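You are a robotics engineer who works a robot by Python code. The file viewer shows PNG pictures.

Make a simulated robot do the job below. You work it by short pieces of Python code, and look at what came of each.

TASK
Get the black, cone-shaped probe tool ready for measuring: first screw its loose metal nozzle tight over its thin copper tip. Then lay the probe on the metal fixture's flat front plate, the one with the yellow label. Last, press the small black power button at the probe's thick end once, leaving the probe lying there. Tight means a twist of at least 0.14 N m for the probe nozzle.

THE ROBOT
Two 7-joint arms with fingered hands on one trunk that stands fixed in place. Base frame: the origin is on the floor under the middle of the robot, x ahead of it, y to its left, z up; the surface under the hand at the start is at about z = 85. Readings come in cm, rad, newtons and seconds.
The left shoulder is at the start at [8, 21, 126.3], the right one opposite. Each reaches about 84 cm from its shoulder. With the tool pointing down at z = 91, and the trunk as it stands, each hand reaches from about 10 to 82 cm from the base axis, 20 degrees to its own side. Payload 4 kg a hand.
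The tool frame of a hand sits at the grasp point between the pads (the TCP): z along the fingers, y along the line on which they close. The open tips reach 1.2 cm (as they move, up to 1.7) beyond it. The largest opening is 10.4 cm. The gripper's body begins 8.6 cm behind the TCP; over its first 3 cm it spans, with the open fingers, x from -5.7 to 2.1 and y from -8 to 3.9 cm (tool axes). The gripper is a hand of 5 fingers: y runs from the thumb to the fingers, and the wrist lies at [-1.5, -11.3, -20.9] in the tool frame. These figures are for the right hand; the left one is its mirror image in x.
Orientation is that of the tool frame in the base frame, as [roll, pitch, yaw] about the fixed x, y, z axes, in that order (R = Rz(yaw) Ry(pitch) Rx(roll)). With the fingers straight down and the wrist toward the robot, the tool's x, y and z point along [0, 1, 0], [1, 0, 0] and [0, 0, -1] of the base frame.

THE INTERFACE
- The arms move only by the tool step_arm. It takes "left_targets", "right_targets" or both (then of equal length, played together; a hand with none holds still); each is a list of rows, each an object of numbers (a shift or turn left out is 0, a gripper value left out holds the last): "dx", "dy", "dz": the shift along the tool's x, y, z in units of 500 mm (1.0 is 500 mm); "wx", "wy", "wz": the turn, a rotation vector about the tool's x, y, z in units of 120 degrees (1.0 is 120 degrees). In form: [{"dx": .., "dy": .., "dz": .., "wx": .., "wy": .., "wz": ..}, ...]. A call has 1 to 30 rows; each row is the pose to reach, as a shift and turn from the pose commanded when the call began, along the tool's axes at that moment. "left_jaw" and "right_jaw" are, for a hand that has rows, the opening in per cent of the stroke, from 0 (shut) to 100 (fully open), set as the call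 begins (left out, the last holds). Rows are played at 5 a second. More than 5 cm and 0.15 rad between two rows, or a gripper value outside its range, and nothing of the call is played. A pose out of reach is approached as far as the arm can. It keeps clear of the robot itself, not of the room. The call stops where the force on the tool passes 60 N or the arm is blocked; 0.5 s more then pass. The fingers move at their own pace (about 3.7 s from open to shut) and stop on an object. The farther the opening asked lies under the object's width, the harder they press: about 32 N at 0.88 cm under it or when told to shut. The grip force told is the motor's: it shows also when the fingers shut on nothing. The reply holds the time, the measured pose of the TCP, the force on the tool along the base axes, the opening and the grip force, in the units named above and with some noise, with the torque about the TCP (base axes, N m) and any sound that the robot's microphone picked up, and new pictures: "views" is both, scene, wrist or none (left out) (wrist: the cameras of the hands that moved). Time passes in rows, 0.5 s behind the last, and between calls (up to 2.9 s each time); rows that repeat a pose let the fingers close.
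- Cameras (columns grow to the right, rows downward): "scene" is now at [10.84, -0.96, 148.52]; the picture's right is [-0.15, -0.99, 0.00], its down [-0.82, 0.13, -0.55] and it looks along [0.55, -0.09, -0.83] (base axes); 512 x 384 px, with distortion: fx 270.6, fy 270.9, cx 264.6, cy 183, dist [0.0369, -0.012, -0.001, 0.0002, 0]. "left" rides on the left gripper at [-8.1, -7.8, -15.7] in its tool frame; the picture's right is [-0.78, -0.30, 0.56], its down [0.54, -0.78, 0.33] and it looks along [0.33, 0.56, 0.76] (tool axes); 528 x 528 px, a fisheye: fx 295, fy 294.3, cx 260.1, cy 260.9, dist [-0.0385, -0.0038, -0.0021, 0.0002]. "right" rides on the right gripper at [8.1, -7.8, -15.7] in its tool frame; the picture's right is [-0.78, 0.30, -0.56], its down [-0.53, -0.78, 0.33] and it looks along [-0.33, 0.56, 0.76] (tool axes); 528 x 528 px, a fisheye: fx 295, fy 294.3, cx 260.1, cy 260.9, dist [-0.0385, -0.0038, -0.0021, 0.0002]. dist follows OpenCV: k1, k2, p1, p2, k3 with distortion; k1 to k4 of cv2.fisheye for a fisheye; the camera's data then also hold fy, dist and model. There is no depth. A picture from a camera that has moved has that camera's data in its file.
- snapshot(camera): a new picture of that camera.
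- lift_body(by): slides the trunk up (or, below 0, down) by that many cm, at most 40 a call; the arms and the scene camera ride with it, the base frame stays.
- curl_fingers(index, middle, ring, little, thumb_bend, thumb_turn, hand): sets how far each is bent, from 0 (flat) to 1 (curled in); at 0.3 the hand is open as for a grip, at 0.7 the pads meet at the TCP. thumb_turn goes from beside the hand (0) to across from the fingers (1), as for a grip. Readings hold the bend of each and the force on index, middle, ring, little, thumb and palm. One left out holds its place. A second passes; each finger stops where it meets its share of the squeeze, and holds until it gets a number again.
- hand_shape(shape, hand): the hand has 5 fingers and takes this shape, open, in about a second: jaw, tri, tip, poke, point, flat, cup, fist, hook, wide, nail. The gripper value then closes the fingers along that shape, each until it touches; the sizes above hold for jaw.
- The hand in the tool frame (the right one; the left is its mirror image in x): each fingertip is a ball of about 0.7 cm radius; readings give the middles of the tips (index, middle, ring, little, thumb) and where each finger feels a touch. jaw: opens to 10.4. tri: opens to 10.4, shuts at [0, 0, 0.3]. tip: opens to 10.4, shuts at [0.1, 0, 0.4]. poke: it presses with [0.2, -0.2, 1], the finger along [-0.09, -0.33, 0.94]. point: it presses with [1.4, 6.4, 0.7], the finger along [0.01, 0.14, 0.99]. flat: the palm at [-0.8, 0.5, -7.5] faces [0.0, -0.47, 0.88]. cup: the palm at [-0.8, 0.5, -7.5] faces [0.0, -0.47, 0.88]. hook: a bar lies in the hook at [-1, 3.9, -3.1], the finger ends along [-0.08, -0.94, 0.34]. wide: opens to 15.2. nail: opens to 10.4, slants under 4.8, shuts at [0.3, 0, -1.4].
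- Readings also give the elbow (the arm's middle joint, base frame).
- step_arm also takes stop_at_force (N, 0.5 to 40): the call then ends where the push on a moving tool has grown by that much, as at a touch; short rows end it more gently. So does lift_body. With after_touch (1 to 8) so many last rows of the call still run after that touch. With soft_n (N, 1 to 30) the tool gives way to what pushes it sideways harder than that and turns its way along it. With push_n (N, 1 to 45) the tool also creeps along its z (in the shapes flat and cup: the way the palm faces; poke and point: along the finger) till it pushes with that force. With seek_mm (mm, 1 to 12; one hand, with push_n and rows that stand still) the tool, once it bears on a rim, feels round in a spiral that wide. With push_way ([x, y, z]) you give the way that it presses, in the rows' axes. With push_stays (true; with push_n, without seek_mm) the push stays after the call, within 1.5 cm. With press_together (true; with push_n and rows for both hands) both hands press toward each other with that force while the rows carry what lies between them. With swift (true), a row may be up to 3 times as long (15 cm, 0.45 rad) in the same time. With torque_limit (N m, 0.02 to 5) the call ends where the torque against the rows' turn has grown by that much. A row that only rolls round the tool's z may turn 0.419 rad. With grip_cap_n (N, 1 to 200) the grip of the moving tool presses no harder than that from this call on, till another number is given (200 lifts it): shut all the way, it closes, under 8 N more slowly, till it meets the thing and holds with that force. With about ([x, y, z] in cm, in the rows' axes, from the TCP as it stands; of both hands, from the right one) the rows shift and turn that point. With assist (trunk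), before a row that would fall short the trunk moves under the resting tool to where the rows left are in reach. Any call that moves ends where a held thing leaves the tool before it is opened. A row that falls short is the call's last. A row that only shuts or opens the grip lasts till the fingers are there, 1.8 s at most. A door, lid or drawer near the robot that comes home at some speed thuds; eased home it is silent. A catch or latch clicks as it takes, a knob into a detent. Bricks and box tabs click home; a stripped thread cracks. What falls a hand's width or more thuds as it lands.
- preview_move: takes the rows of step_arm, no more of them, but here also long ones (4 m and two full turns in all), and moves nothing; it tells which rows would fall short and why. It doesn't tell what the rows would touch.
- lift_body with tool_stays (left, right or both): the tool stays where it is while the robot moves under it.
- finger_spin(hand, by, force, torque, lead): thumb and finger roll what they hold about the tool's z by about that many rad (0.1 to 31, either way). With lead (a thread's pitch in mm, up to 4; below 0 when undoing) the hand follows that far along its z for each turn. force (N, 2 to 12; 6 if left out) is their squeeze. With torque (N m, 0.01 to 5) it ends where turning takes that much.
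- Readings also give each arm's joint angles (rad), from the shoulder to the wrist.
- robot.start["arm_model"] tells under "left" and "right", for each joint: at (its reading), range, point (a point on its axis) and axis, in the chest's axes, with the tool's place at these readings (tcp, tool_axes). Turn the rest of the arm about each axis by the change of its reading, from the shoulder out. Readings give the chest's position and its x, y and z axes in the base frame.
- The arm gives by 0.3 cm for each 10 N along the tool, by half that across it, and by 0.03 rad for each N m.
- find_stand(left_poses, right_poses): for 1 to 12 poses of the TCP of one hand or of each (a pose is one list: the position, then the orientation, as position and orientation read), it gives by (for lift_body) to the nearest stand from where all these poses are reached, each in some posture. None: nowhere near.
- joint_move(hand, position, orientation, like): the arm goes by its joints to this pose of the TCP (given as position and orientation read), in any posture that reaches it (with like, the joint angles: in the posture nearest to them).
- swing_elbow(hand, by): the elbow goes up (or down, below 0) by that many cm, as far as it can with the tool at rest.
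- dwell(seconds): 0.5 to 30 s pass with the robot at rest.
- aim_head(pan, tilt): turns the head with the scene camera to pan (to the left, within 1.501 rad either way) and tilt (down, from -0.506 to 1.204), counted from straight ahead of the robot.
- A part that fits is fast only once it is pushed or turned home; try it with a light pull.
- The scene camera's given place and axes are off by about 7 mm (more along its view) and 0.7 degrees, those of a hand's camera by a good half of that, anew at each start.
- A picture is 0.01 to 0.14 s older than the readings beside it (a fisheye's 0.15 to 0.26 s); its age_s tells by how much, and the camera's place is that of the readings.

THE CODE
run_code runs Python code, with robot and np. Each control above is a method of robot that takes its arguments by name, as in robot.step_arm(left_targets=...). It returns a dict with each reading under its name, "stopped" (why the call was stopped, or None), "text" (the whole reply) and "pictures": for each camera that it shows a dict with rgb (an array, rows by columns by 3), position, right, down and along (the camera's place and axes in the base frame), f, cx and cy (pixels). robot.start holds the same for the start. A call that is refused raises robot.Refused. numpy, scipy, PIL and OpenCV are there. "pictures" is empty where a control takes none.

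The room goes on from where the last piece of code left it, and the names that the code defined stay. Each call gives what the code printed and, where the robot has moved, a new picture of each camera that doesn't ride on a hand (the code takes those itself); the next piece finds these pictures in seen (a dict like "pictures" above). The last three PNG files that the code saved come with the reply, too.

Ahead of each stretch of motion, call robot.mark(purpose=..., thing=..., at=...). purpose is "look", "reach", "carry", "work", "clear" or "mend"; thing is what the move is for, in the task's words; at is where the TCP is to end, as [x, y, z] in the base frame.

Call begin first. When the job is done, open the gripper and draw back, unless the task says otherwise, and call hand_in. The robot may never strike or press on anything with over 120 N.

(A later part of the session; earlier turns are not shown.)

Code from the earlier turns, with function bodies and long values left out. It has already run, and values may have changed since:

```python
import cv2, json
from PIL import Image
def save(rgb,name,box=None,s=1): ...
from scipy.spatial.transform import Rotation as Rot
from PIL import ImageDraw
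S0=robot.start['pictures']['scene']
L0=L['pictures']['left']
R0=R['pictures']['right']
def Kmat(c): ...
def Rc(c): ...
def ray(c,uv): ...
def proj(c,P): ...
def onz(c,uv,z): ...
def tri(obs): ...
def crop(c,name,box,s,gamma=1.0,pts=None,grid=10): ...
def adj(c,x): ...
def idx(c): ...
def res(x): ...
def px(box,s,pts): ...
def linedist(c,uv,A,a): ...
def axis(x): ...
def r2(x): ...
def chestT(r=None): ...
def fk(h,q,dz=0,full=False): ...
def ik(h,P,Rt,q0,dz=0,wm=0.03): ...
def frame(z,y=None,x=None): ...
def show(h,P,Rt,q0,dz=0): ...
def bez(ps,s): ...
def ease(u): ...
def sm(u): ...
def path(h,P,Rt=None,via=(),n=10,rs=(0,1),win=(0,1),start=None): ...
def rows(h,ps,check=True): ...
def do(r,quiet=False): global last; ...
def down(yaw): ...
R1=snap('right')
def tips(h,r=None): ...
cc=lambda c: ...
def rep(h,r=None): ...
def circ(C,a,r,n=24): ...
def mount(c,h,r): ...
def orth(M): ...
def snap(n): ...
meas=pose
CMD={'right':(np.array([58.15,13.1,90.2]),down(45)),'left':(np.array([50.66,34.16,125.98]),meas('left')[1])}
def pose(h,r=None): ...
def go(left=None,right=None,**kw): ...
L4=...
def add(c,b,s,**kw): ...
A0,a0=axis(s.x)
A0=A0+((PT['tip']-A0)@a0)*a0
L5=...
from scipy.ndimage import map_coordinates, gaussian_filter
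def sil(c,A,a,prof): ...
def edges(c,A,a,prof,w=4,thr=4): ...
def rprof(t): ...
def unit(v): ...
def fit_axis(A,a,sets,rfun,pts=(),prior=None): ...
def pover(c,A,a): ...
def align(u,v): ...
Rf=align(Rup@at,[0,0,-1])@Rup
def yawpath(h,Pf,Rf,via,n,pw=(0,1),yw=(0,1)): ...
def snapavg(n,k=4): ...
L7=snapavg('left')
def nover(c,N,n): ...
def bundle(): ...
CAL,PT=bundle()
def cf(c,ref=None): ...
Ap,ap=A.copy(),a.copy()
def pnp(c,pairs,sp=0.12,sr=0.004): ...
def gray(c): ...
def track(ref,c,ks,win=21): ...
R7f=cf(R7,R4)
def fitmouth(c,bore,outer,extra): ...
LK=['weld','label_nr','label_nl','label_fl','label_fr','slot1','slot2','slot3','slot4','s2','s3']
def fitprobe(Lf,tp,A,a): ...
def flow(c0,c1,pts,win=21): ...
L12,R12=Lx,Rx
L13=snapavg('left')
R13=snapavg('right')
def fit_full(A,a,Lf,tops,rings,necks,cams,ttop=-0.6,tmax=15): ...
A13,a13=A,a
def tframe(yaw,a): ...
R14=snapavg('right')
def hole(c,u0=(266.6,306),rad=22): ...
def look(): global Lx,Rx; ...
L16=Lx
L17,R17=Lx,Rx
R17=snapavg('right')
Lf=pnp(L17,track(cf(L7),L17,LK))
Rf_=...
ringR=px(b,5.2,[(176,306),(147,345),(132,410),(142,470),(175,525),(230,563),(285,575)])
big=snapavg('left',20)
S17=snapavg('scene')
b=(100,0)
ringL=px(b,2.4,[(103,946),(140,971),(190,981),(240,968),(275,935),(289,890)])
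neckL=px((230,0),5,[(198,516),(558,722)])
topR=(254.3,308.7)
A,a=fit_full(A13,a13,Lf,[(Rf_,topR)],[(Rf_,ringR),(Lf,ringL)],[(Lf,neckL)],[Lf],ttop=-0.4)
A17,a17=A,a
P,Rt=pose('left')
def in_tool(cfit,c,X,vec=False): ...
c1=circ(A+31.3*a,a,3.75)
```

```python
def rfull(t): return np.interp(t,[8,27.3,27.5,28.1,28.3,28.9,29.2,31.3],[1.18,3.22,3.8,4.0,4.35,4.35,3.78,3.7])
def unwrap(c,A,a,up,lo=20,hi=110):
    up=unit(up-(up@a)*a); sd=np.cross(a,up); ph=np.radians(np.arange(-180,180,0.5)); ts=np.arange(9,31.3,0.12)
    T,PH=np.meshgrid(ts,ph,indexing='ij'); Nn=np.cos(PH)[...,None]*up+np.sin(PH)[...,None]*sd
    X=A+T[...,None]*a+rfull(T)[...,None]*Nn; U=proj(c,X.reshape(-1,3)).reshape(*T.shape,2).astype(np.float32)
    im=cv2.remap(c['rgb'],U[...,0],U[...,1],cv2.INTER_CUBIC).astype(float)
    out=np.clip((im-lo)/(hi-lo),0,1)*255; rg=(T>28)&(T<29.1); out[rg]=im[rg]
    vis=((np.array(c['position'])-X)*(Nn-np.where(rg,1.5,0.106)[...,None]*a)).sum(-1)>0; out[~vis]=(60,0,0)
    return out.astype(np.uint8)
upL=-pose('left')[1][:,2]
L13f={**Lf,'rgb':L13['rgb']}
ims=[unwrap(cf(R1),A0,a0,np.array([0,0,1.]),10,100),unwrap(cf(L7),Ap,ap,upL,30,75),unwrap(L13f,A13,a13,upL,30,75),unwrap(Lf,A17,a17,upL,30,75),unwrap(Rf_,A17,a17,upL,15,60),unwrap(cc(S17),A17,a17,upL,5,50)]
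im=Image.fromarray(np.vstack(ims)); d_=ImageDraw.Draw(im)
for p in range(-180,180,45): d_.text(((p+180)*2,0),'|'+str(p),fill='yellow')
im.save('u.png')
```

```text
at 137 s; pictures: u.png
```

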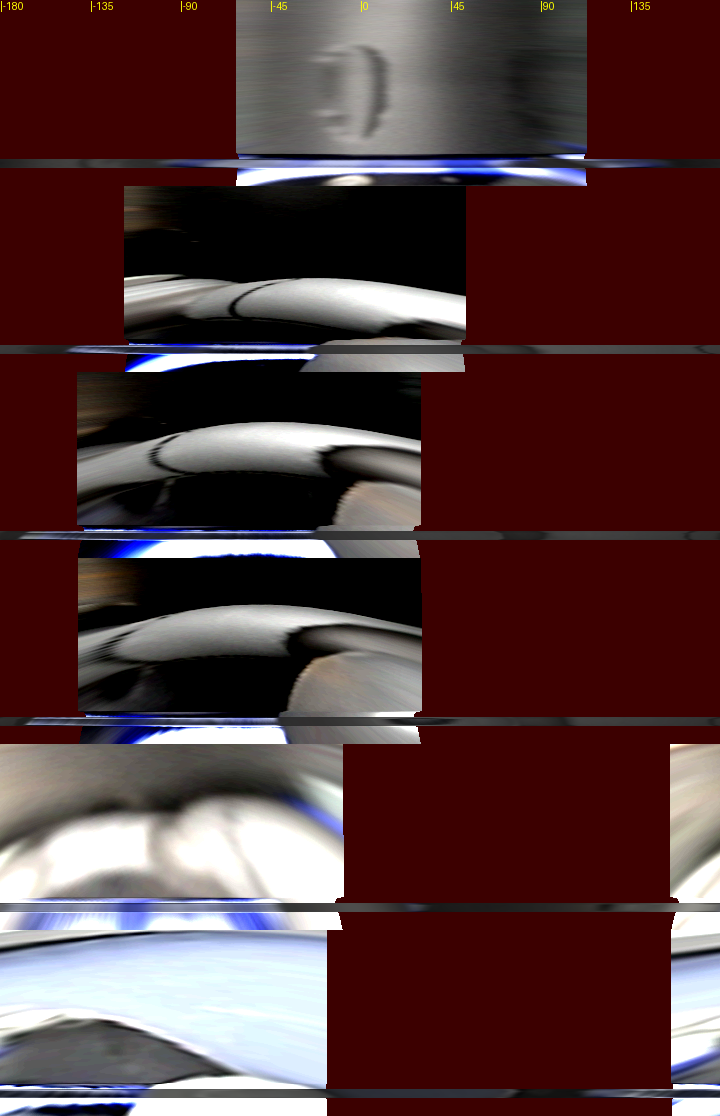

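```python
def stretch(c,box,s,lo,hi):
    g=gaussian_filter(c['rgb'].astype(float).mean(2),0.7); g=(np.clip((g-lo)/(hi-lo),0,1)*255).astype(np.uint8)
    im=Image.fromarray(g).crop(box); return im.resize((int(im.width*s),int(im.height*s)),Image.BICUBIC)
def mosaic(ims,nx,name):
    w=max(i.width for i in ims); h=max(i.height for i in ims); M=Image.new('RGB',(w*nx,h*((len(ims)+nx-1)//nx)))
    for k,i in enumerate(ims): M.paste(i,((k%nx)*w,(k//nx)*h))
    M.save(name)
mosaic([stretch(c,(130,120,400,420),1.8,12,42) for c in (L12,L13,L16,big)],2,'u.png')
Rb=snapavg('right',15); Sb=snapavg('scene',15)
mosaic([stretch(R12,(110,290,230,390),4,18,48),stretch(R13,(110,270,230,390),4,18,48),stretch(Rb,(110,280,230,390),4,14,44),stretch(Sb,(180,160,230,210),9.6,10,36)],2,'v.png')
```

```text
at 137 s; pictures: u.png, v.png
```

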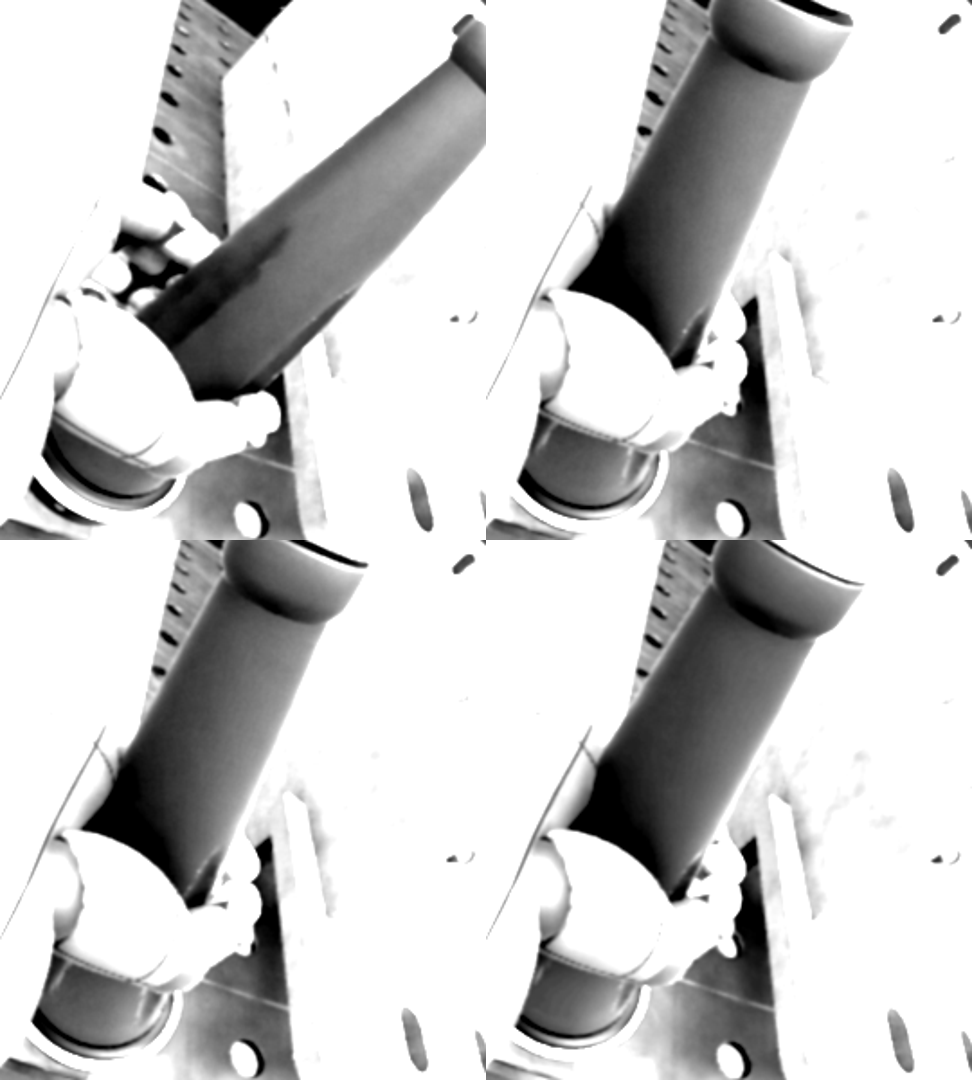

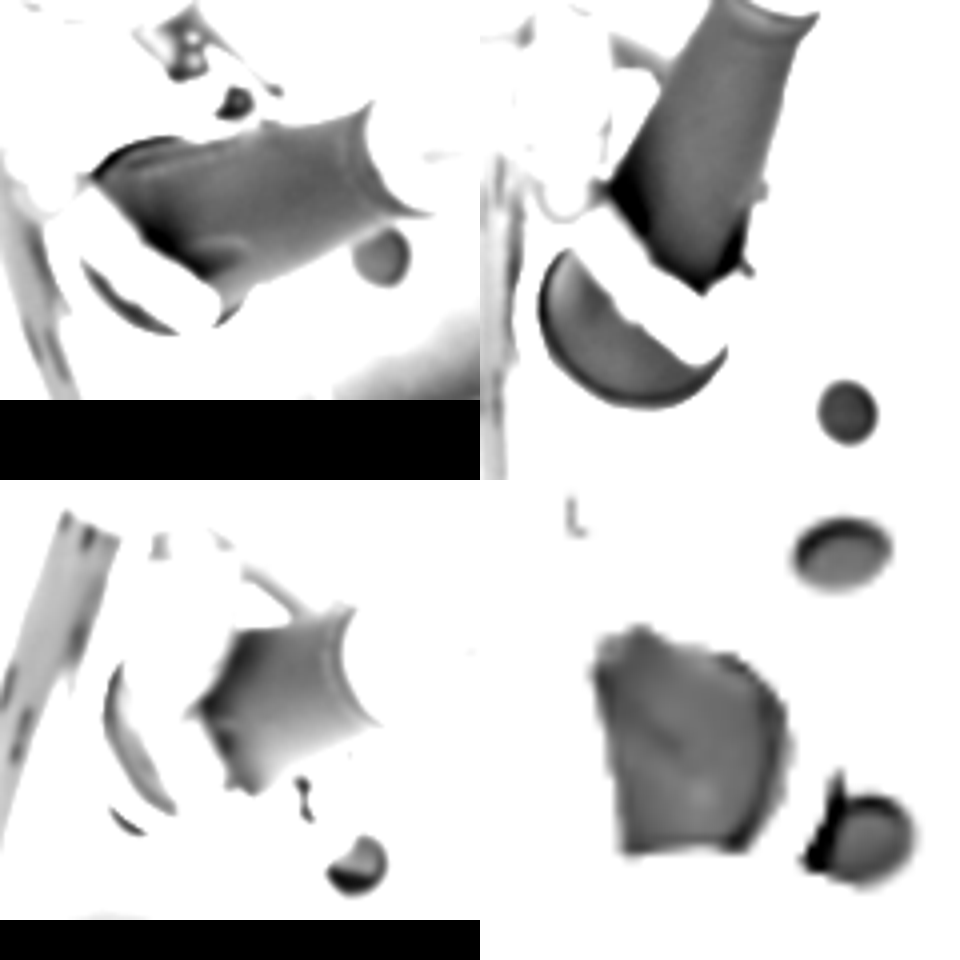

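```python
Pr,Rr=pose('right'); G=Pr+Rr@[0.73,-0.47,0.0]; Rg=align(Rr[:,2],Rr@unit([-0.047,0.062,0.997]))@Rr
robot.mark(purpose='work',thing='metal nozzle, twisted tight',at=G.round(1).tolist())
r=go(right=path('right',G,Rg,n=3),right_jaw=33)
Rq=snap('right'); crop(Rq,'r0.png',(190,260,300,370),6,0.6)
if not r['stopped'] and np.linalg.norm(r['right_contact_force'])<3:
    r=go(right=[pose('right')]*3,right_jaw=0,grip_cap_n=18)
    print(r['left_contact_force'],r['left_wrist_torque'],r['left_finger forces'])
Lx=snapavg('left'); Rx=snapavg('right')
print('flow',flow(L17,Lx,[(262,120),(330,150),(150,397),(215,385)]))
crop(Rx,'r.png',(105,260,300,400),5.2,0.6)
```

```text
right max step 0.40 cm 0.036 rad
t 138.2 stopped: None
  right_position [46.89, 16.48, 115.08]
  right_orientation [-2.901, 0.163, 2.993]
  right_contact_force [0.2, 0.0, -0.6]
  right_wrist_torque [-0.01, 0.03, 0.01]
  right_width 3.35
  right_gripper_force 0.1
  right_shape tip
  right_bend [0.56, 0.93, 0.95, 0.96, 0.58, 1.0]
  right_finger forces [0.0, 0.1, 0.1, 0.1, 0.0, 0.0]
  right_fingertips [[0.11, 2.4, 0.46], [-0.71, -0.35, -4.72], [-2.5, -0.69, -5.52], [-3.71, -0.79, -6.16], [-0.01, -2.47, 0.33]]
  right_joint angles [-1.072, 1.384, 0.679, 1.093, -0.569, -1.866, -1.011]
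  right_elbow [20.95, 5.16, 119.36]
  right joints allow a turn about the tool's z of [2.269, -1.047]
  cmd [ 46.94  16.54 114.93]
right max step 0.00 cm 0.000 rad
t 140.6 stopped: None
  right_position [47.03, 16.6, 114.95]
  right_orientation [-2.901, 0.164, 2.991]
  right_contact_force [0.0, 0.8, 2.5]
  right_mean force [0.38, -0.12, 0.83]
  right_wrist_torque [0.07, -0.02, -0.06]
  right_width 2.1
  right_gripper_force 17.1
  right_shape tip
  right_bend [0.62, 1.0, 1.0, 1.0, 0.63, 1.0]
  right_finger forces [16.4, 0.0, 0.0, 0.1, 16.5, 0.0]
  right_fingertips [[0.17, 1.83, 0.36], [-0.82, -0.19, -5.85], [-2.53, -0.46, -6.51], [-3.72, -0.48, -7.02], [0.2, -1.69, 0.31]]
  right_touch [[0.15, 1.44, 0.42], None, None, None, [0.1, -1.17, 0.39]]
  right_joint angles [-1.07, 1.386, 0.679, 1.091, -0.567, -1.864, -1.009]
  right_elbow [20.89, 5.18, 119.22]
  right joints allow a turn about the tool's z of [2.269, -1.047]
  cmd [ 46.94  16.54 114.93]
[0.3, -1.3, 5.2] [0.06, -0.07, 0.04] [20.9, 2.9, 3.5, 0.0, 24.8, 0.0]
flow [[-0.06, -0.14], [0.17, -0.28], [0.42, -0.51], [0.4, -0.58]]
at 141 s; pictures: scene, r0.png, r.png
```

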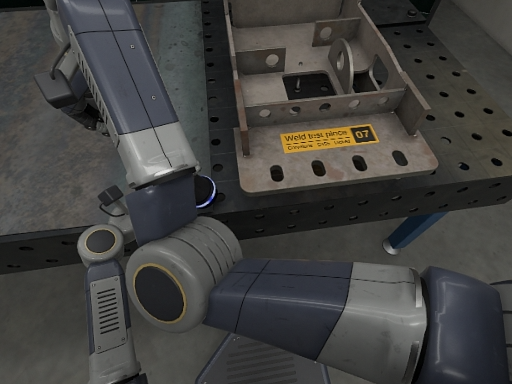

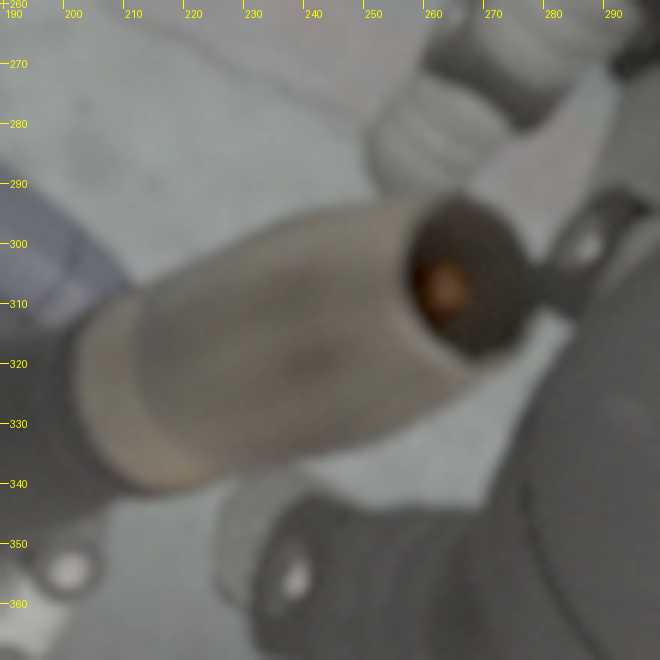

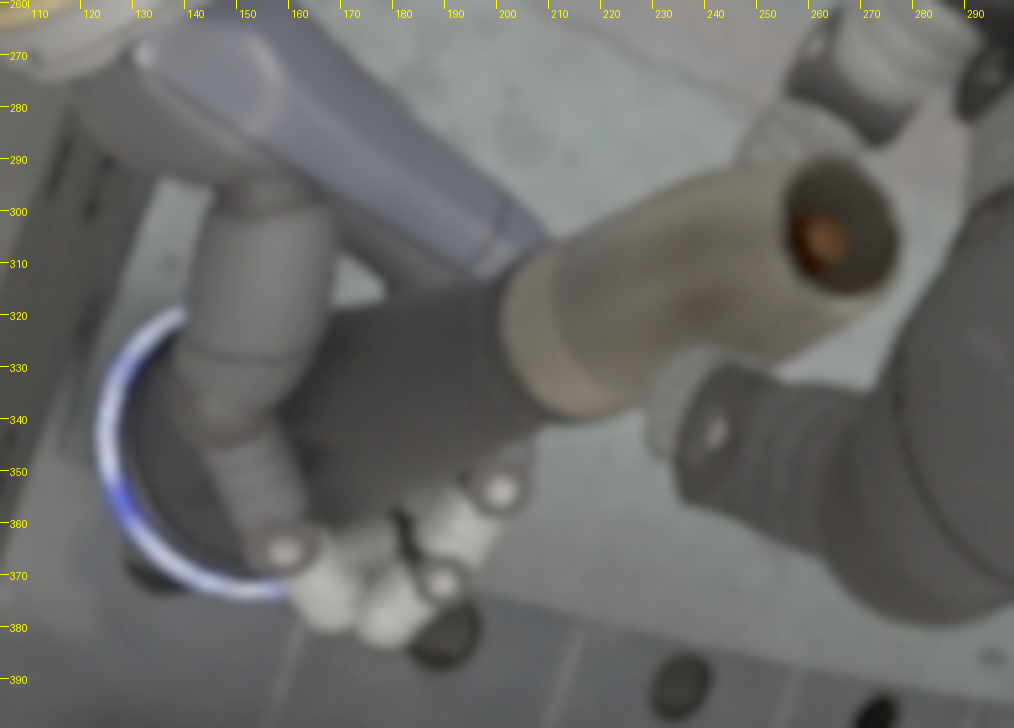

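```python
L18=Lx
Pr,Rr=pose('right'); C=Pr+Rr@[0.12,0.08,0]
def turn(th):
    R_=Rr@Rot.from_rotvec([0,0,th]).as_matrix(); return (C-R_@[0.12,0.08,0],R_)
r=go(right=[turn(0.035*i) for i in range(1,25)],torque_limit=0.17)
print('turned',Rot.from_matrix(Rr.T@meas('right')[1]).as_rotvec().round(3))
print('torque about axis: right',np.dot(r['right_wrist_torque'],Rr[:,2]).round(3))
Pl=meas('left')[0]; Tl=np.array(r['left_wrist_torque'])+np.cross(Pl-(A17+17*a17),r['left_contact_force']); print('left',(Tl@a17).round(3),r['left_contact_force'],r['left_finger forces'])
print([l for l in r['text'].split('\n') if not l.startswith(('left','right'))])
Lx=snapavg('left'); Rx=snapavg('right')
print('flow',flow(L18,Lx,[(262,120),(330,150),(150,397),(215,385)]))
mosaic([crop(L18,'l.png',(240,0,430,170),2.8,0.6),crop(Lx,'l.png',(240,0,430,170),2.8,0.6),stretch(L18,(130,160,400,420),1.8,12,42),stretch(Lx,(130,160,400,420),1.8,12,42)],2,'l.png')
crop(Rx,'r.png',(105,260,300,400),5.2,0.6)
crop(Lx,'t.png',(488,310,528,370),8,0.9,grid=0).rotate(60,expand=True).save('t.png')
```

```text
right max step 0.01 cm 0.035 rad
resync right
t 143.8 stopped: stopped in row 10 (right hand): the torque grew by the amount asked; the commanded pose is now the measured one
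  right_position [46.98, 16.66, 115.06]
  right_orientation [-2.964, 0.225, 2.696]
  right_contact_force [2.5, 0.0, 1.9]
  right_wrist_torque [0.01, -0.01, 0.2]
  right_width 2.09
  right_gripper_force 18.2
  right_shape tip
  right_bend [0.62, 1.0, 1.0, 1.0, 0.62, 1.0]
  right_finger forces [18.5, 0.1, 0.0, 0.0, 17.5, 0.0]
  right_fingertips [[0.29, 1.82, 0.44], [-0.83, -0.17, -5.91], [-2.52, -0.48, -6.57], [-3.76, -0.57, -7.1], [0.2, -1.69, 0.31]]
  right_touch [[0.18, 1.4, 0.49], None, None, None, [0.04, -1.22, 0.3]]
  right_joint angles [-1.155, 1.321, 0.656, 1.22, -0.679, -1.772, -0.777]
  right_elbow [18.53, 5.69, 117.34]
  right joints allow a turn about the tool's z of [2.094, -1.222]
  cmd [ 46.98  16.66 115.06]
turned [-0.001  0.003  0.302]
torque about axis: right -0.188
left 14.007 [-2.9, -2.1, -0.8] [17.7, 1.4, 2.8, 0.0, 21.4, 0.1]
['time_s: 143.8', 'trunk travel left (down, up): [-63.8, 20.2]', 'chest position: [0.18, 0.08, 126.28]', 'chest axes: [[1.0, 0.0, -0.0016], [0.0, 1.0, -0.0008], [0.0016, 0.0008, 1.0]]', 'head pan, tilt: [-0.154, 0.983]', 'stopped in row 10 (right hand): the torque grew by the amount asked; the commanded pose is now the measured one']
flow [[-2.7, -4.45], [-4.13, -0.44], [-0.24, 0.24], [-0.49, 0.24]]
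at 144 s; pictures: scene, l.png, r.png, t.png
```

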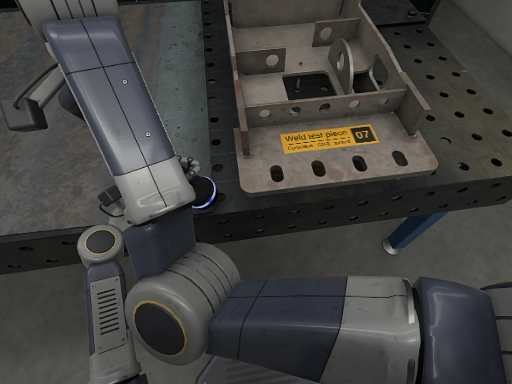

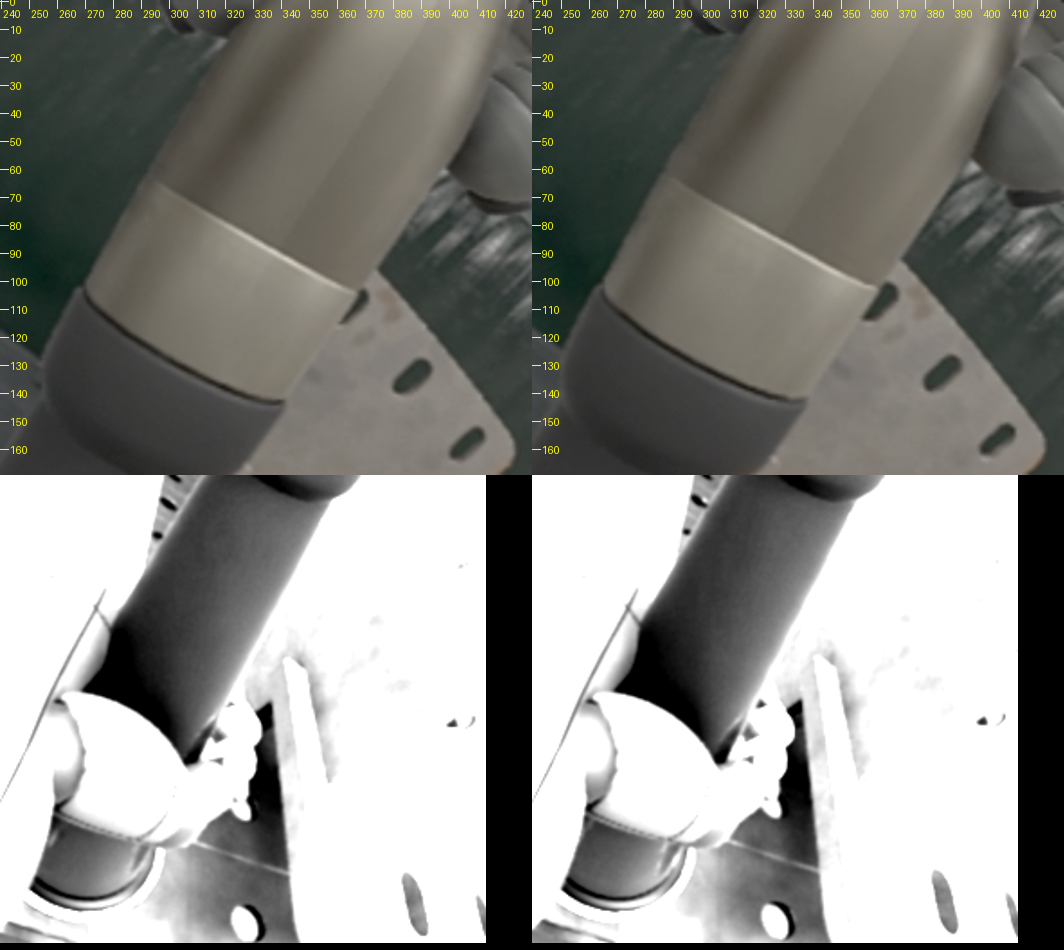

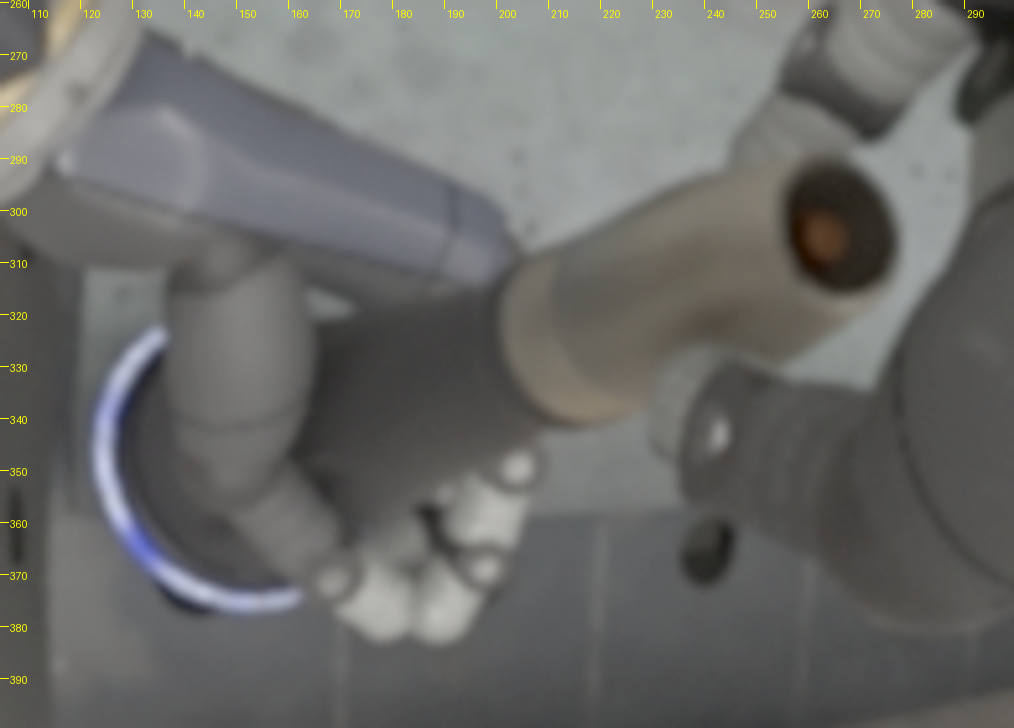

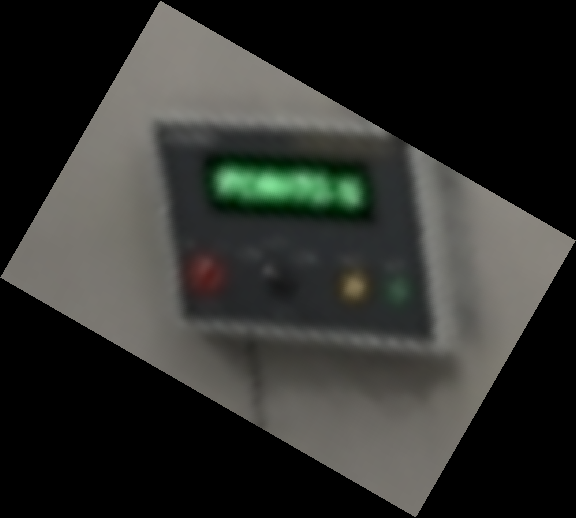

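```python
L19=Lx
A=A17+np.array([0.2,0.15,0]); a=unit(A17+31.3*a17-A)
P,Rt=pose('left'); Rg=frame(Rt[:,2]-(Rt[:,2]@a)*a,x=a); G=A+20.2*a+0.05*Rg[:,2]; print(G,Rg.round(2))
print('body corners',[(G+Rg@np.array(v)).round(1).tolist() for v in ([5.8,4,-8.6],[5.8,0,-11.6],[5.8,-8,-12.9],[5.8,7.4,0],[6,-11.3,-20.9])])
pl=path('left',G,Rg,n=14,win=(0.25,1))
t=robot.preview_move(left_targets=rows('left',pl))['text']; print(t)
if t.startswith('every row'):
    robot.mark(purpose='mend',thing='black cone-shaped probe, gripped anew after it slipped',at=G.round(1).tolist())
    r=go(left=pl,left_jaw=68)
    print(r['right_contact_force'],r['right_wrist_torque'],r['right_finger forces'])
    L20=snapavg('left'); R20=snapavg('right'); S20=snapavg('scene')
    crop(L20,'l.png',(0,0,528,528),2,0.7,grid=50,pts=pover(cc(L20),A,a))
    crop(R20,'r.png',(105,260,300,400),5.2,0.6,pts=pover(cc(R20),A,a))
```

```text
[49.19533553 11.68979327 96.79411818] [[ 0.12  0.94  0.32]
 [-0.26  0.34 -0.9 ]
 [-0.96  0.02  0.29]]
body corners [[50.9, 19.3, 88.9], [46.2, 20.7, 87.9], [38.3, 19.1, 87.4], [56.8, 12.7, 91.4], [32.6, 25.2, 84.8]]
left max step 0.55 cm 0.069 rad
every row is in reach
left fingertips at the last pose, as now bent (base frame): [[49.5, 11.7, 97.6], [49.1, 11.7, 95.9], [51.1, 11.7, 94.4], [52.6, 12.8, 92.7], [48.6, 11.6, 97.0]]
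left max step 0.55 cm 0.069 rad
t 148.8 stopped: None
  left_position [48.9, 11.7, 97.17]
  left_orientation [0.07, 1.276, -1.159]
  left_contact_force [0.6, 0.0, 0.2]
  left_wrist_torque [-0.01, 0.01, -0.04]
  left_width 7.04
  left_gripper_force 0.0
  left_shape jaw
  left_bend [0.43, 0.43, 0.43, 0.44, 0.42, 0.99]
  left_finger forces [0.0, 0.0, 0.0, 0.1, 0.1, 0.0]
  left_fingertips [[-0.6, 4.22, 0.39], [1.1, 4.18, 0.46], [2.72, 4.33, -0.08], [4.32, 4.4, -1.27], [0.01, -4.28, 0.34]]
  left_joint angles [0.939, -0.126, -0.618, 1.358, 2.018, -1.021, -0.396]
  left_elbow [4.0, 17.31, 96.75]
  left joints allow a turn about the tool's z of [1.396, -2.967]
  cmd [49.2  11.69 96.79]
[0.0, -0.2, 2.3] [-0.06, 0.0, -0.07] [16.2, 0.0, 0.0, 0.0, 17.1, 0.0]
at 149 s; pictures: scene, l.png, r.png
```

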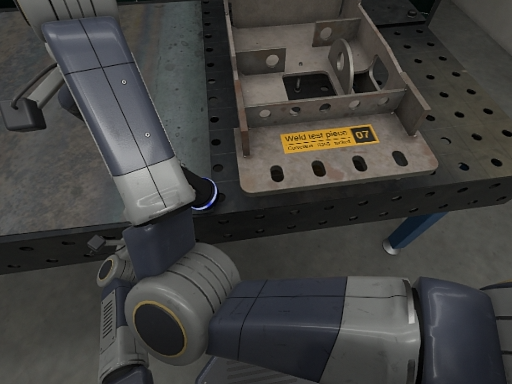

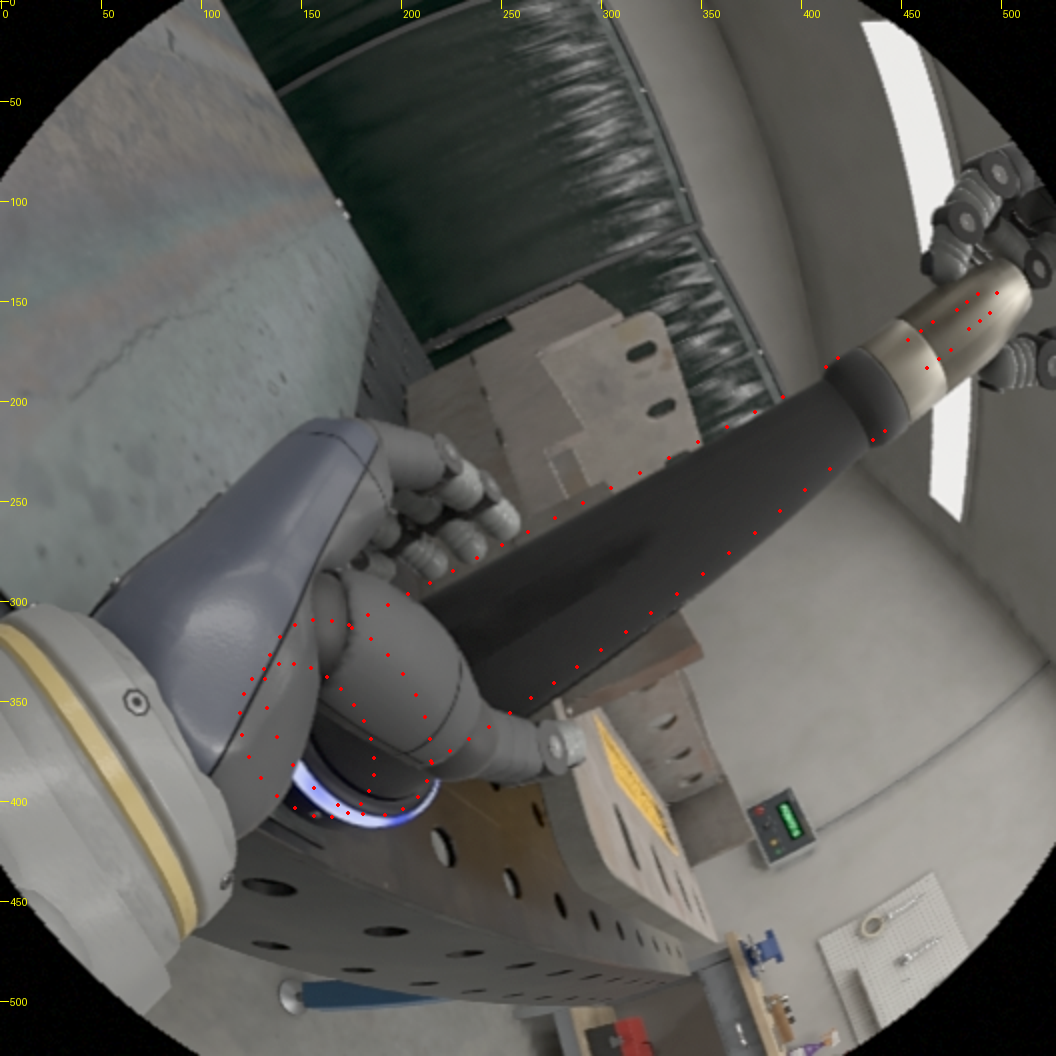

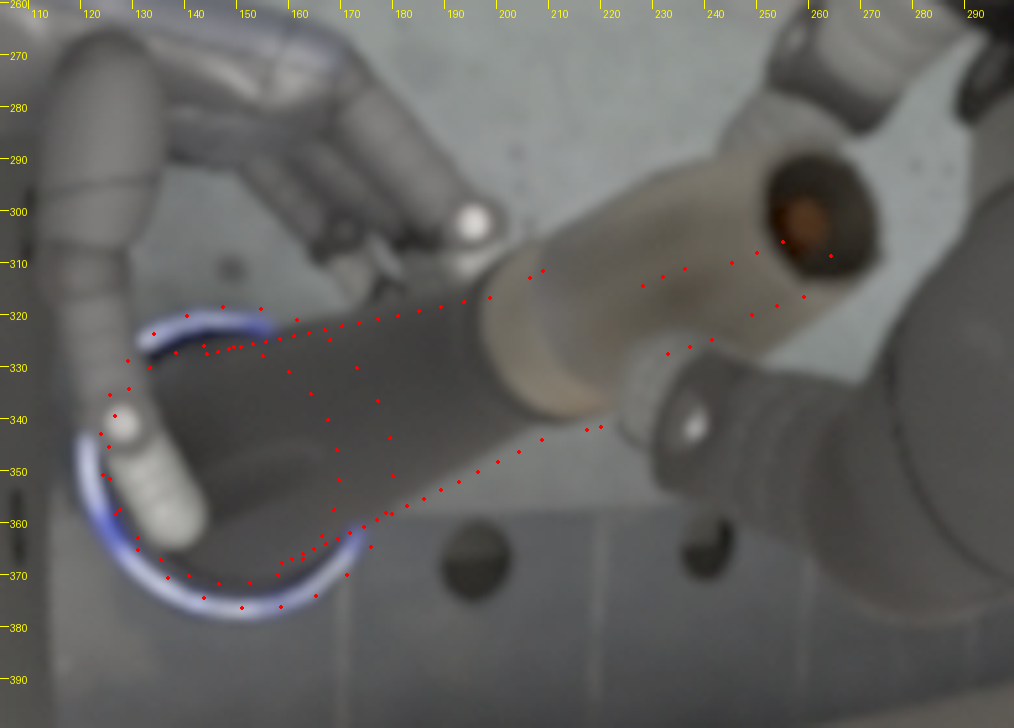

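```python
b=(105,260)
Rf_=pnp(R20,[(PT['h3'],px(b,5.2,[(476,559)])[0]),(PT['s4'],px(b,5.2,[(232,269)])[0]),(PT['h2'],px(b,5.2,[(708,547)])[0])])
print(dict(zip(LK,proj(cc(L20),[PT[k] for k in LK]).round(1).tolist())))
Lf=cc(L20)
ringR=px(b,5.2,[(79,440),(83,500),(115,565),(175,607),(245,619),(315,597),(358,550),(140,335),(200,310),(255,314)])
ringL=px((0,0),2,[(293,782),(325,813),(375,828),(415,816),(439,785)])
neckL=px((0,0),2,[(858,348),(910,424)])
A,a=fit_full(A,a,Lf,[(Rf_,(262.7,301.3))],[(Rf_,ringR),(Lf,ringL)],[(Lf,neckL)],[Lf],ttop=-0.4,tmax=19)
P,Rt=pose('left'); print('tool',(Rt.T@(A-P)).round(2),(Rt.T@a).round(3),'t20.2',(Rt.T@(A+20.2*a-P)).round(2))
P2,Rt2=meas('left'); print('vs measured pose',(Rt2.T@(A+20.2*a-P2)).round(2),L20['position'],L20['rawpos'][0])
th=tips('left')[4]; print('thumb tip pred in R',proj(Rf_,[th]),'seen',px(b,5.2,[(175,515)]))
crop(L20,'l.png',(120,100,528,430),2.5,0.7,grid=50,pts=np.r_[pover(Lf,A,a),proj(Lf,[PT[k] for k in LK]),proj(Lf,tips('left'))])
crop(R20,'r.png',(105,260,300,400),5.2,0.6,pts=np.r_[pover(Rf_,A,a),proj(Rf_,tips('left'))])
```

```text
pnp [-0.007  0.004 -0.048 -0.001 -0.    -0.001] 1.2
{'weld': [284.3, 356.4], 'label_nr': [338.4, 429.6], 'label_nl': [307.4, 391.0], 'label_fl': [295.1, 355.7], 'label_fr': [329.3, 404.9], 'slot1': [313.2, 419.2], 'slot2': [329.6, 435.5], 'slot3': [340.5, 446.0], 'slot4': [348.3, 453.5], 's2': [140.1, 188.3], 's3': [135.1, 193.4]}
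probe [ 46.34  17.33 116.12] [ 0.11  -0.281 -0.953] 0.024 0.19
probe [ 46.36  17.35 116.11] [ 0.111 -0.281 -0.953] 0.031 0.15
probe [ 46.37  17.35 116.11] [ 0.111 -0.281 -0.953] 0.034 0.15
tool [-20.32  -0.31  -0.5 ] [ 1.    -0.012  0.017] t20.2 [-0.12 -0.56 -0.16]
vs measured pose [ 0.28 -0.29 -0.17] [35.92894598 25.37775026 99.88971854] [ 35.74  25.47 100.04]
thumb tip pred in R [[138.11166239 355.54883945]] seen [(138.15384615384616, 358.53846153846155)]
at 149 s; pictures: l.png, r.png
```

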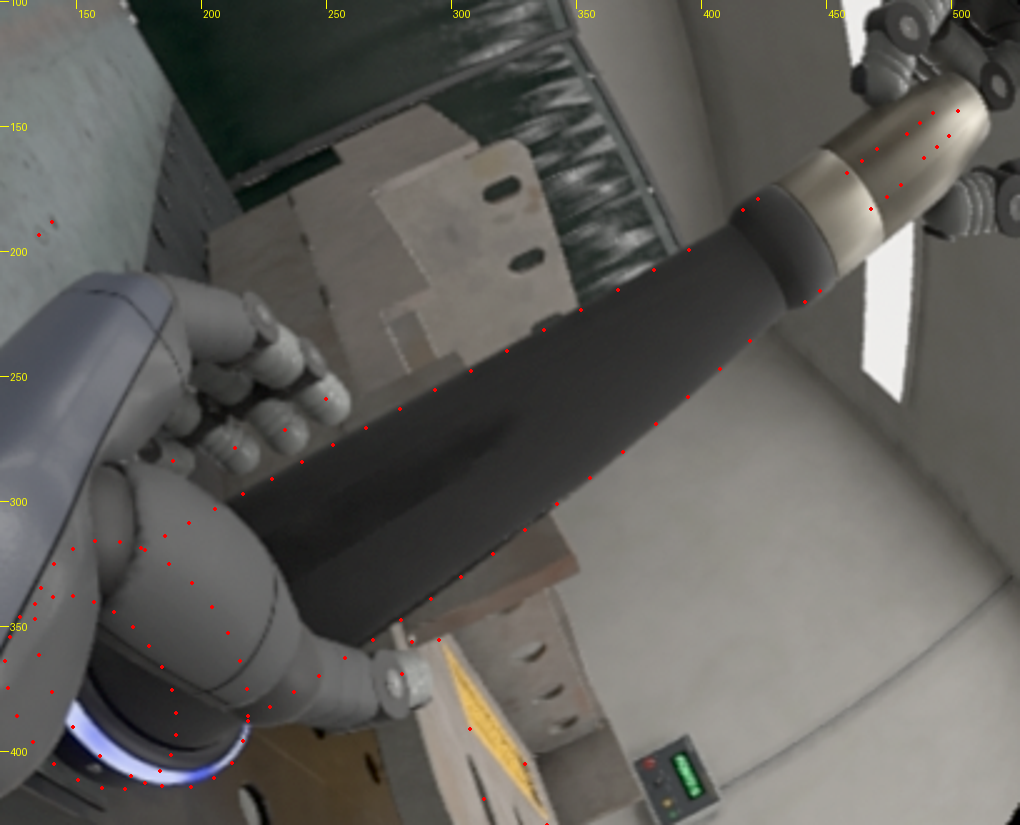

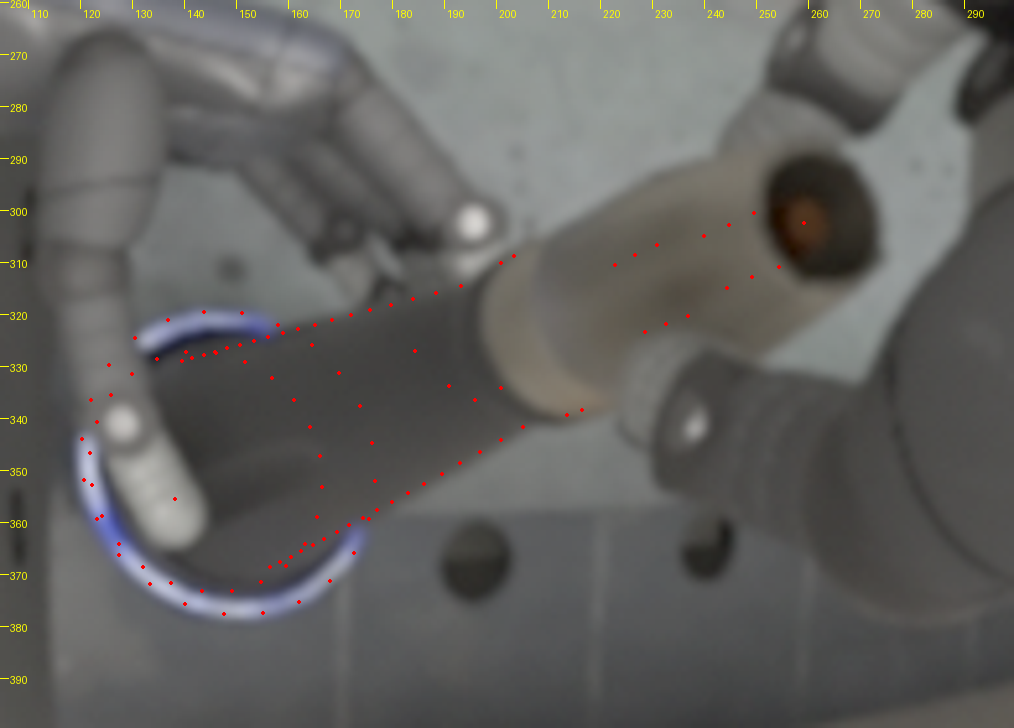

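```python
A20,a20=A,a
upL=-pose('left')[1][:,2]
ims=[unwrap(cf(R1),A0,a0,np.array([0,0,1.]),10,100),unwrap(cf(L4),A0,a0,np.array([0,0,1.]),10,100),unwrap(cf(L0),A0,a0,np.array([0,0,1.]),10,100),unwrap(Lf,A,a,upL,12,42),unwrap(Rf_,A,a,upL,18,48)]
im=Image.fromarray(np.vstack(ims)); d_=ImageDraw.Draw(im)
for p in range(-180,180,30):
    for k in range(5): d_.text(((p+180)*2,k*186),'|'+str(p),fill='yellow')
im.save('u.png')
```

```text
at 149 s; pictures: u.png
```

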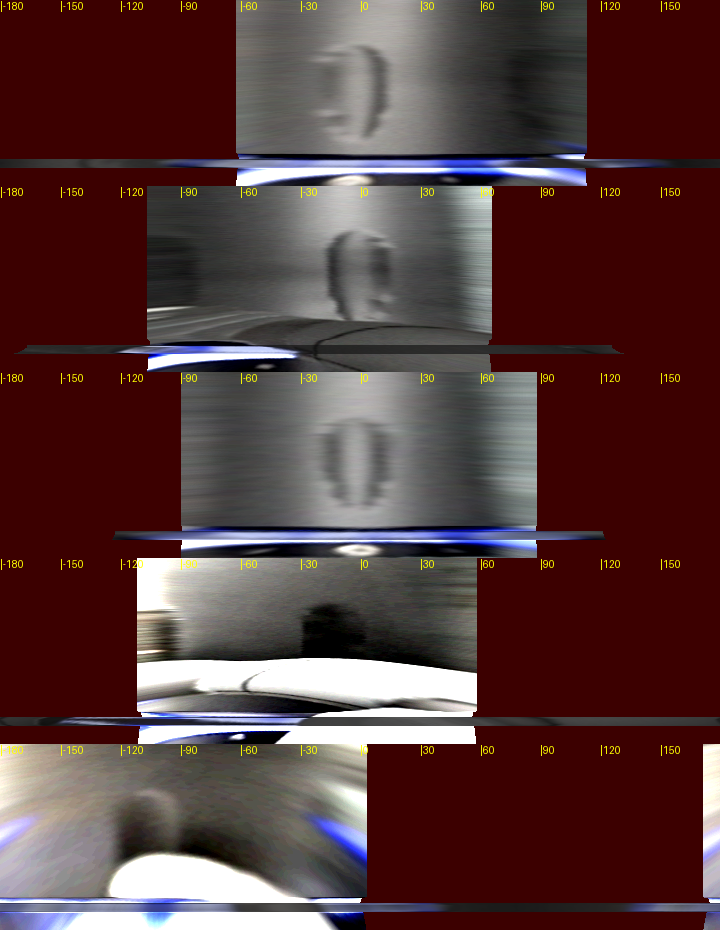

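```python
def ringstrip(c,A,a,up):
    up=unit(up-(up@a)*a); sd=np.cross(a,up); ph=np.radians(np.arange(-180,180,0.4)); rows_=[]
    Nn=np.cos(ph)[:,None]*up+np.sin(ph)[:,None]*sd; X=A+28.6*a+4.05*Nn; U=proj(c,X); T=np.gradient(U,axis=0); T/=np.linalg.norm(T,axis=1)[:,None]; n=np.c_[-T[:,1],T[:,0]]
    k=c['f']/np.linalg.norm(A+28.6*a-c['position'])
    G_=np.array([U+n*s*k for s in np.linspace(-1,1,60)],np.float32)
    return cv2.remap(c['rgb'],G_[...,0],G_[...,1],cv2.INTER_CUBIC)
Z=np.array([0,0,1.]); upO=-Rf[:,2]
L_=[('S0',cf(S0),A0,a0,Z),('L0',cf(L0),A0,a0,Z),('R0',cf(R0),A0,a0,Z),('R1',cf(R1),A0,a0,Z),('L4',cf(L4),A0,a0,Z),('L5',cc(L5),A0,a0,Z),('L7',cf(L7),Ap,ap,upO),('R7',R7f,Ap,ap,upO),('L13',cc(L13),A13,a13,upO),('R13',cc(R13),A13,a13,upO),('R14',cc(R14),A13,a13,upO),('L17',cc(L17),A17,a17,upO),('S17',cc(S17),A17,a17,upO),('L20',Lf,A,a,upL),('R20',Rf_,A,a,upL)]
im=Image.fromarray(np.vstack([ringstrip(*v[1:]) for v in L_])); d_=ImageDraw.Draw(im)
for k,v in enumerate(L_):
    d_.text((0,k*60+12),v[0],fill='red')
    for p in range(-180,180,30): d_.text(((p+180)*2.5,k*60),'|'+str(p),fill='yellow')
im.save('u.png')
```

```text
at 149 s; pictures: u.png
```

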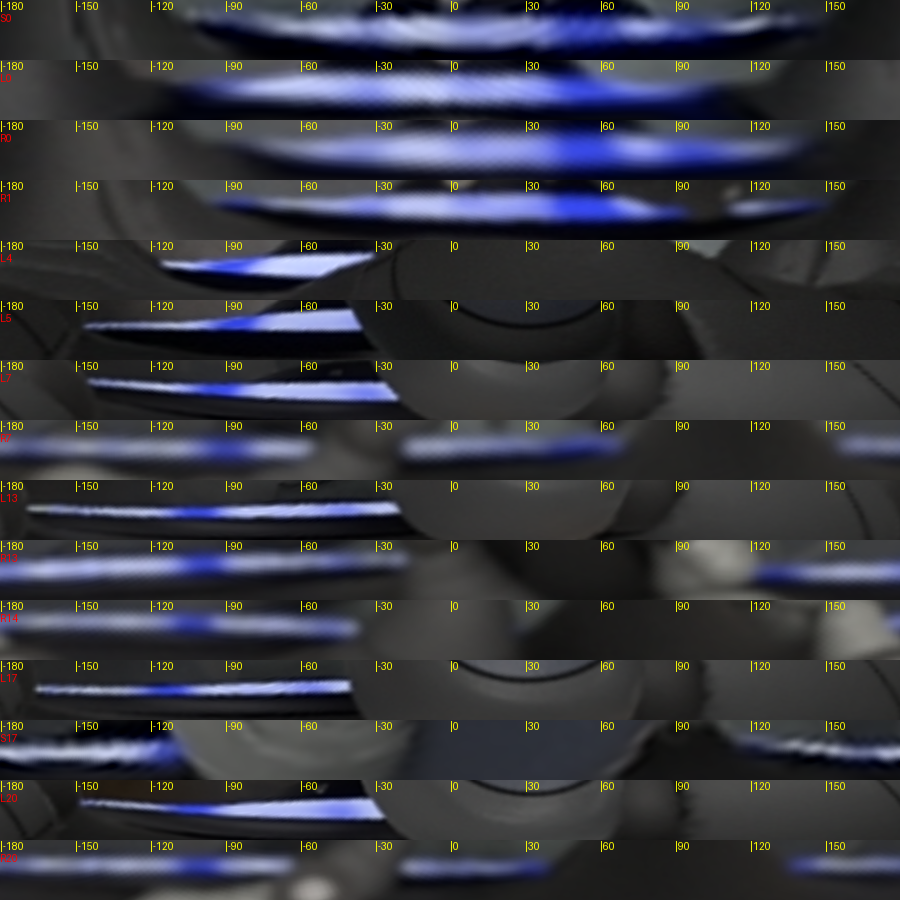

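```python
P,Rt=pose('left'); Rg=align(Rt[:,0],a)@Rt@Rot.from_rotvec([-0.21,0,0]).as_matrix()
G=A+20.5*a+0.1*Rt[:,1]+0.08*Rg[:,2]; print(G-P)
robot.mark(purpose='mend',thing='black cone-shaped probe, gripped anew after it slipped',at=G.round(1).tolist())
pl=path('left',G,Rg,n=3)
go(left=pl,left_jaw=62)
r=go(left=[pose('left')]*2,left_jaw=0)
print(r['right_contact_force'],r['right_wrist_torque'],r['right_finger forces'])
L21=snapavg('left'); R21=snapavg('right')
crop(L21,'l.png',(0,0,528,528),2,0.7,grid=50,pts=pover(cc(L21),A,a))
crop(R21,'r.png',(105,260,300,400),5.2,0.6,pts=pover(Rf_,A,a))
```

```text
[-0.42400625 -0.12568386 -0.20231323]
left max step 0.22 cm 0.097 rad
t 150.5 stopped: None
  left_position [48.68, 11.39, 96.89]
  left_orientation [-0.178, 1.264, -1.207]
  left_contact_force [-0.3, 0.7, 0.6]
  left_wrist_torque [0.01, 0.03, 0.0]
  left_width 6.5
  left_gripper_force 0.1
  left_shape jaw
  left_bend [0.45, 0.45, 0.45, 0.45, 0.44, 0.99]
  left_finger forces [0.0, 0.1, 0.0, 0.0, 0.1, 0.0]
  left_fingertips [[-0.59, 3.91, 0.37], [1.01, 3.96, 0.38], [2.73, 3.99, -0.04], [4.18, 4.15, -1.26], [0.06, -3.95, 0.28]]
  left_joint angles [0.965, -0.304, -0.616, 1.471, 2.03, -0.857, -0.466]
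  left_elbow [1.04, 13.01, 98.1]
  left joints allow a turn about the tool's z of [0.698, -3.491]
  cmd [48.77 11.56 96.59]
left max step 0.00 cm 0.000 rad
t 152.2 stopped: None
  left_position [48.6, 11.27, 96.89]
  left_orientation [-0.17, 1.264, -1.201]
  left_contact_force [1.3, -3.1, 0.4]
  left_mean force [0.72, -0.5, 0.15]
  left_wrist_torque [0.08, -0.12, -0.07]
  left_width 3.82
  left_gripper_force 31.9
  left_shape jaw
  left_bend [0.54, 0.53, 0.51, 0.53, 0.55, 1.0]
  left_finger forces [15.2, 8.9, 3.2, 2.7, 30.0, 0.0]
  left_fingertips [[-0.68, 2.66, 0.41], [1.1, 2.94, 0.37], [2.85, 3.19, 0.0], [4.22, 3.2, -1.18], [-0.04, -3.02, 0.3]]
  left_touch [[-0.66, 2.29, 0.29], [1.1, 2.54, 0.32], [2.76, 2.75, -0.04], [4.27, 2.68, -1.06], [-0.05, -2.57, 0.08]]
  left_joint angles [0.965, -0.304, -0.618, 1.468, 2.033, -0.86, -0.473]
  left_elbow [1.04, 13.01, 98.1]
  left joints allow a turn about the tool's z of [0.698, -3.491]
  cmd [48.77 11.56 96.59]
[0.1, 0.9, 1.9] [-0.07, 0.08, 0.09] [17.4, 0.1, 0.0, 0.1, 17.5, 0.0]
at 152 s; pictures: scene, l.png, r.png
```

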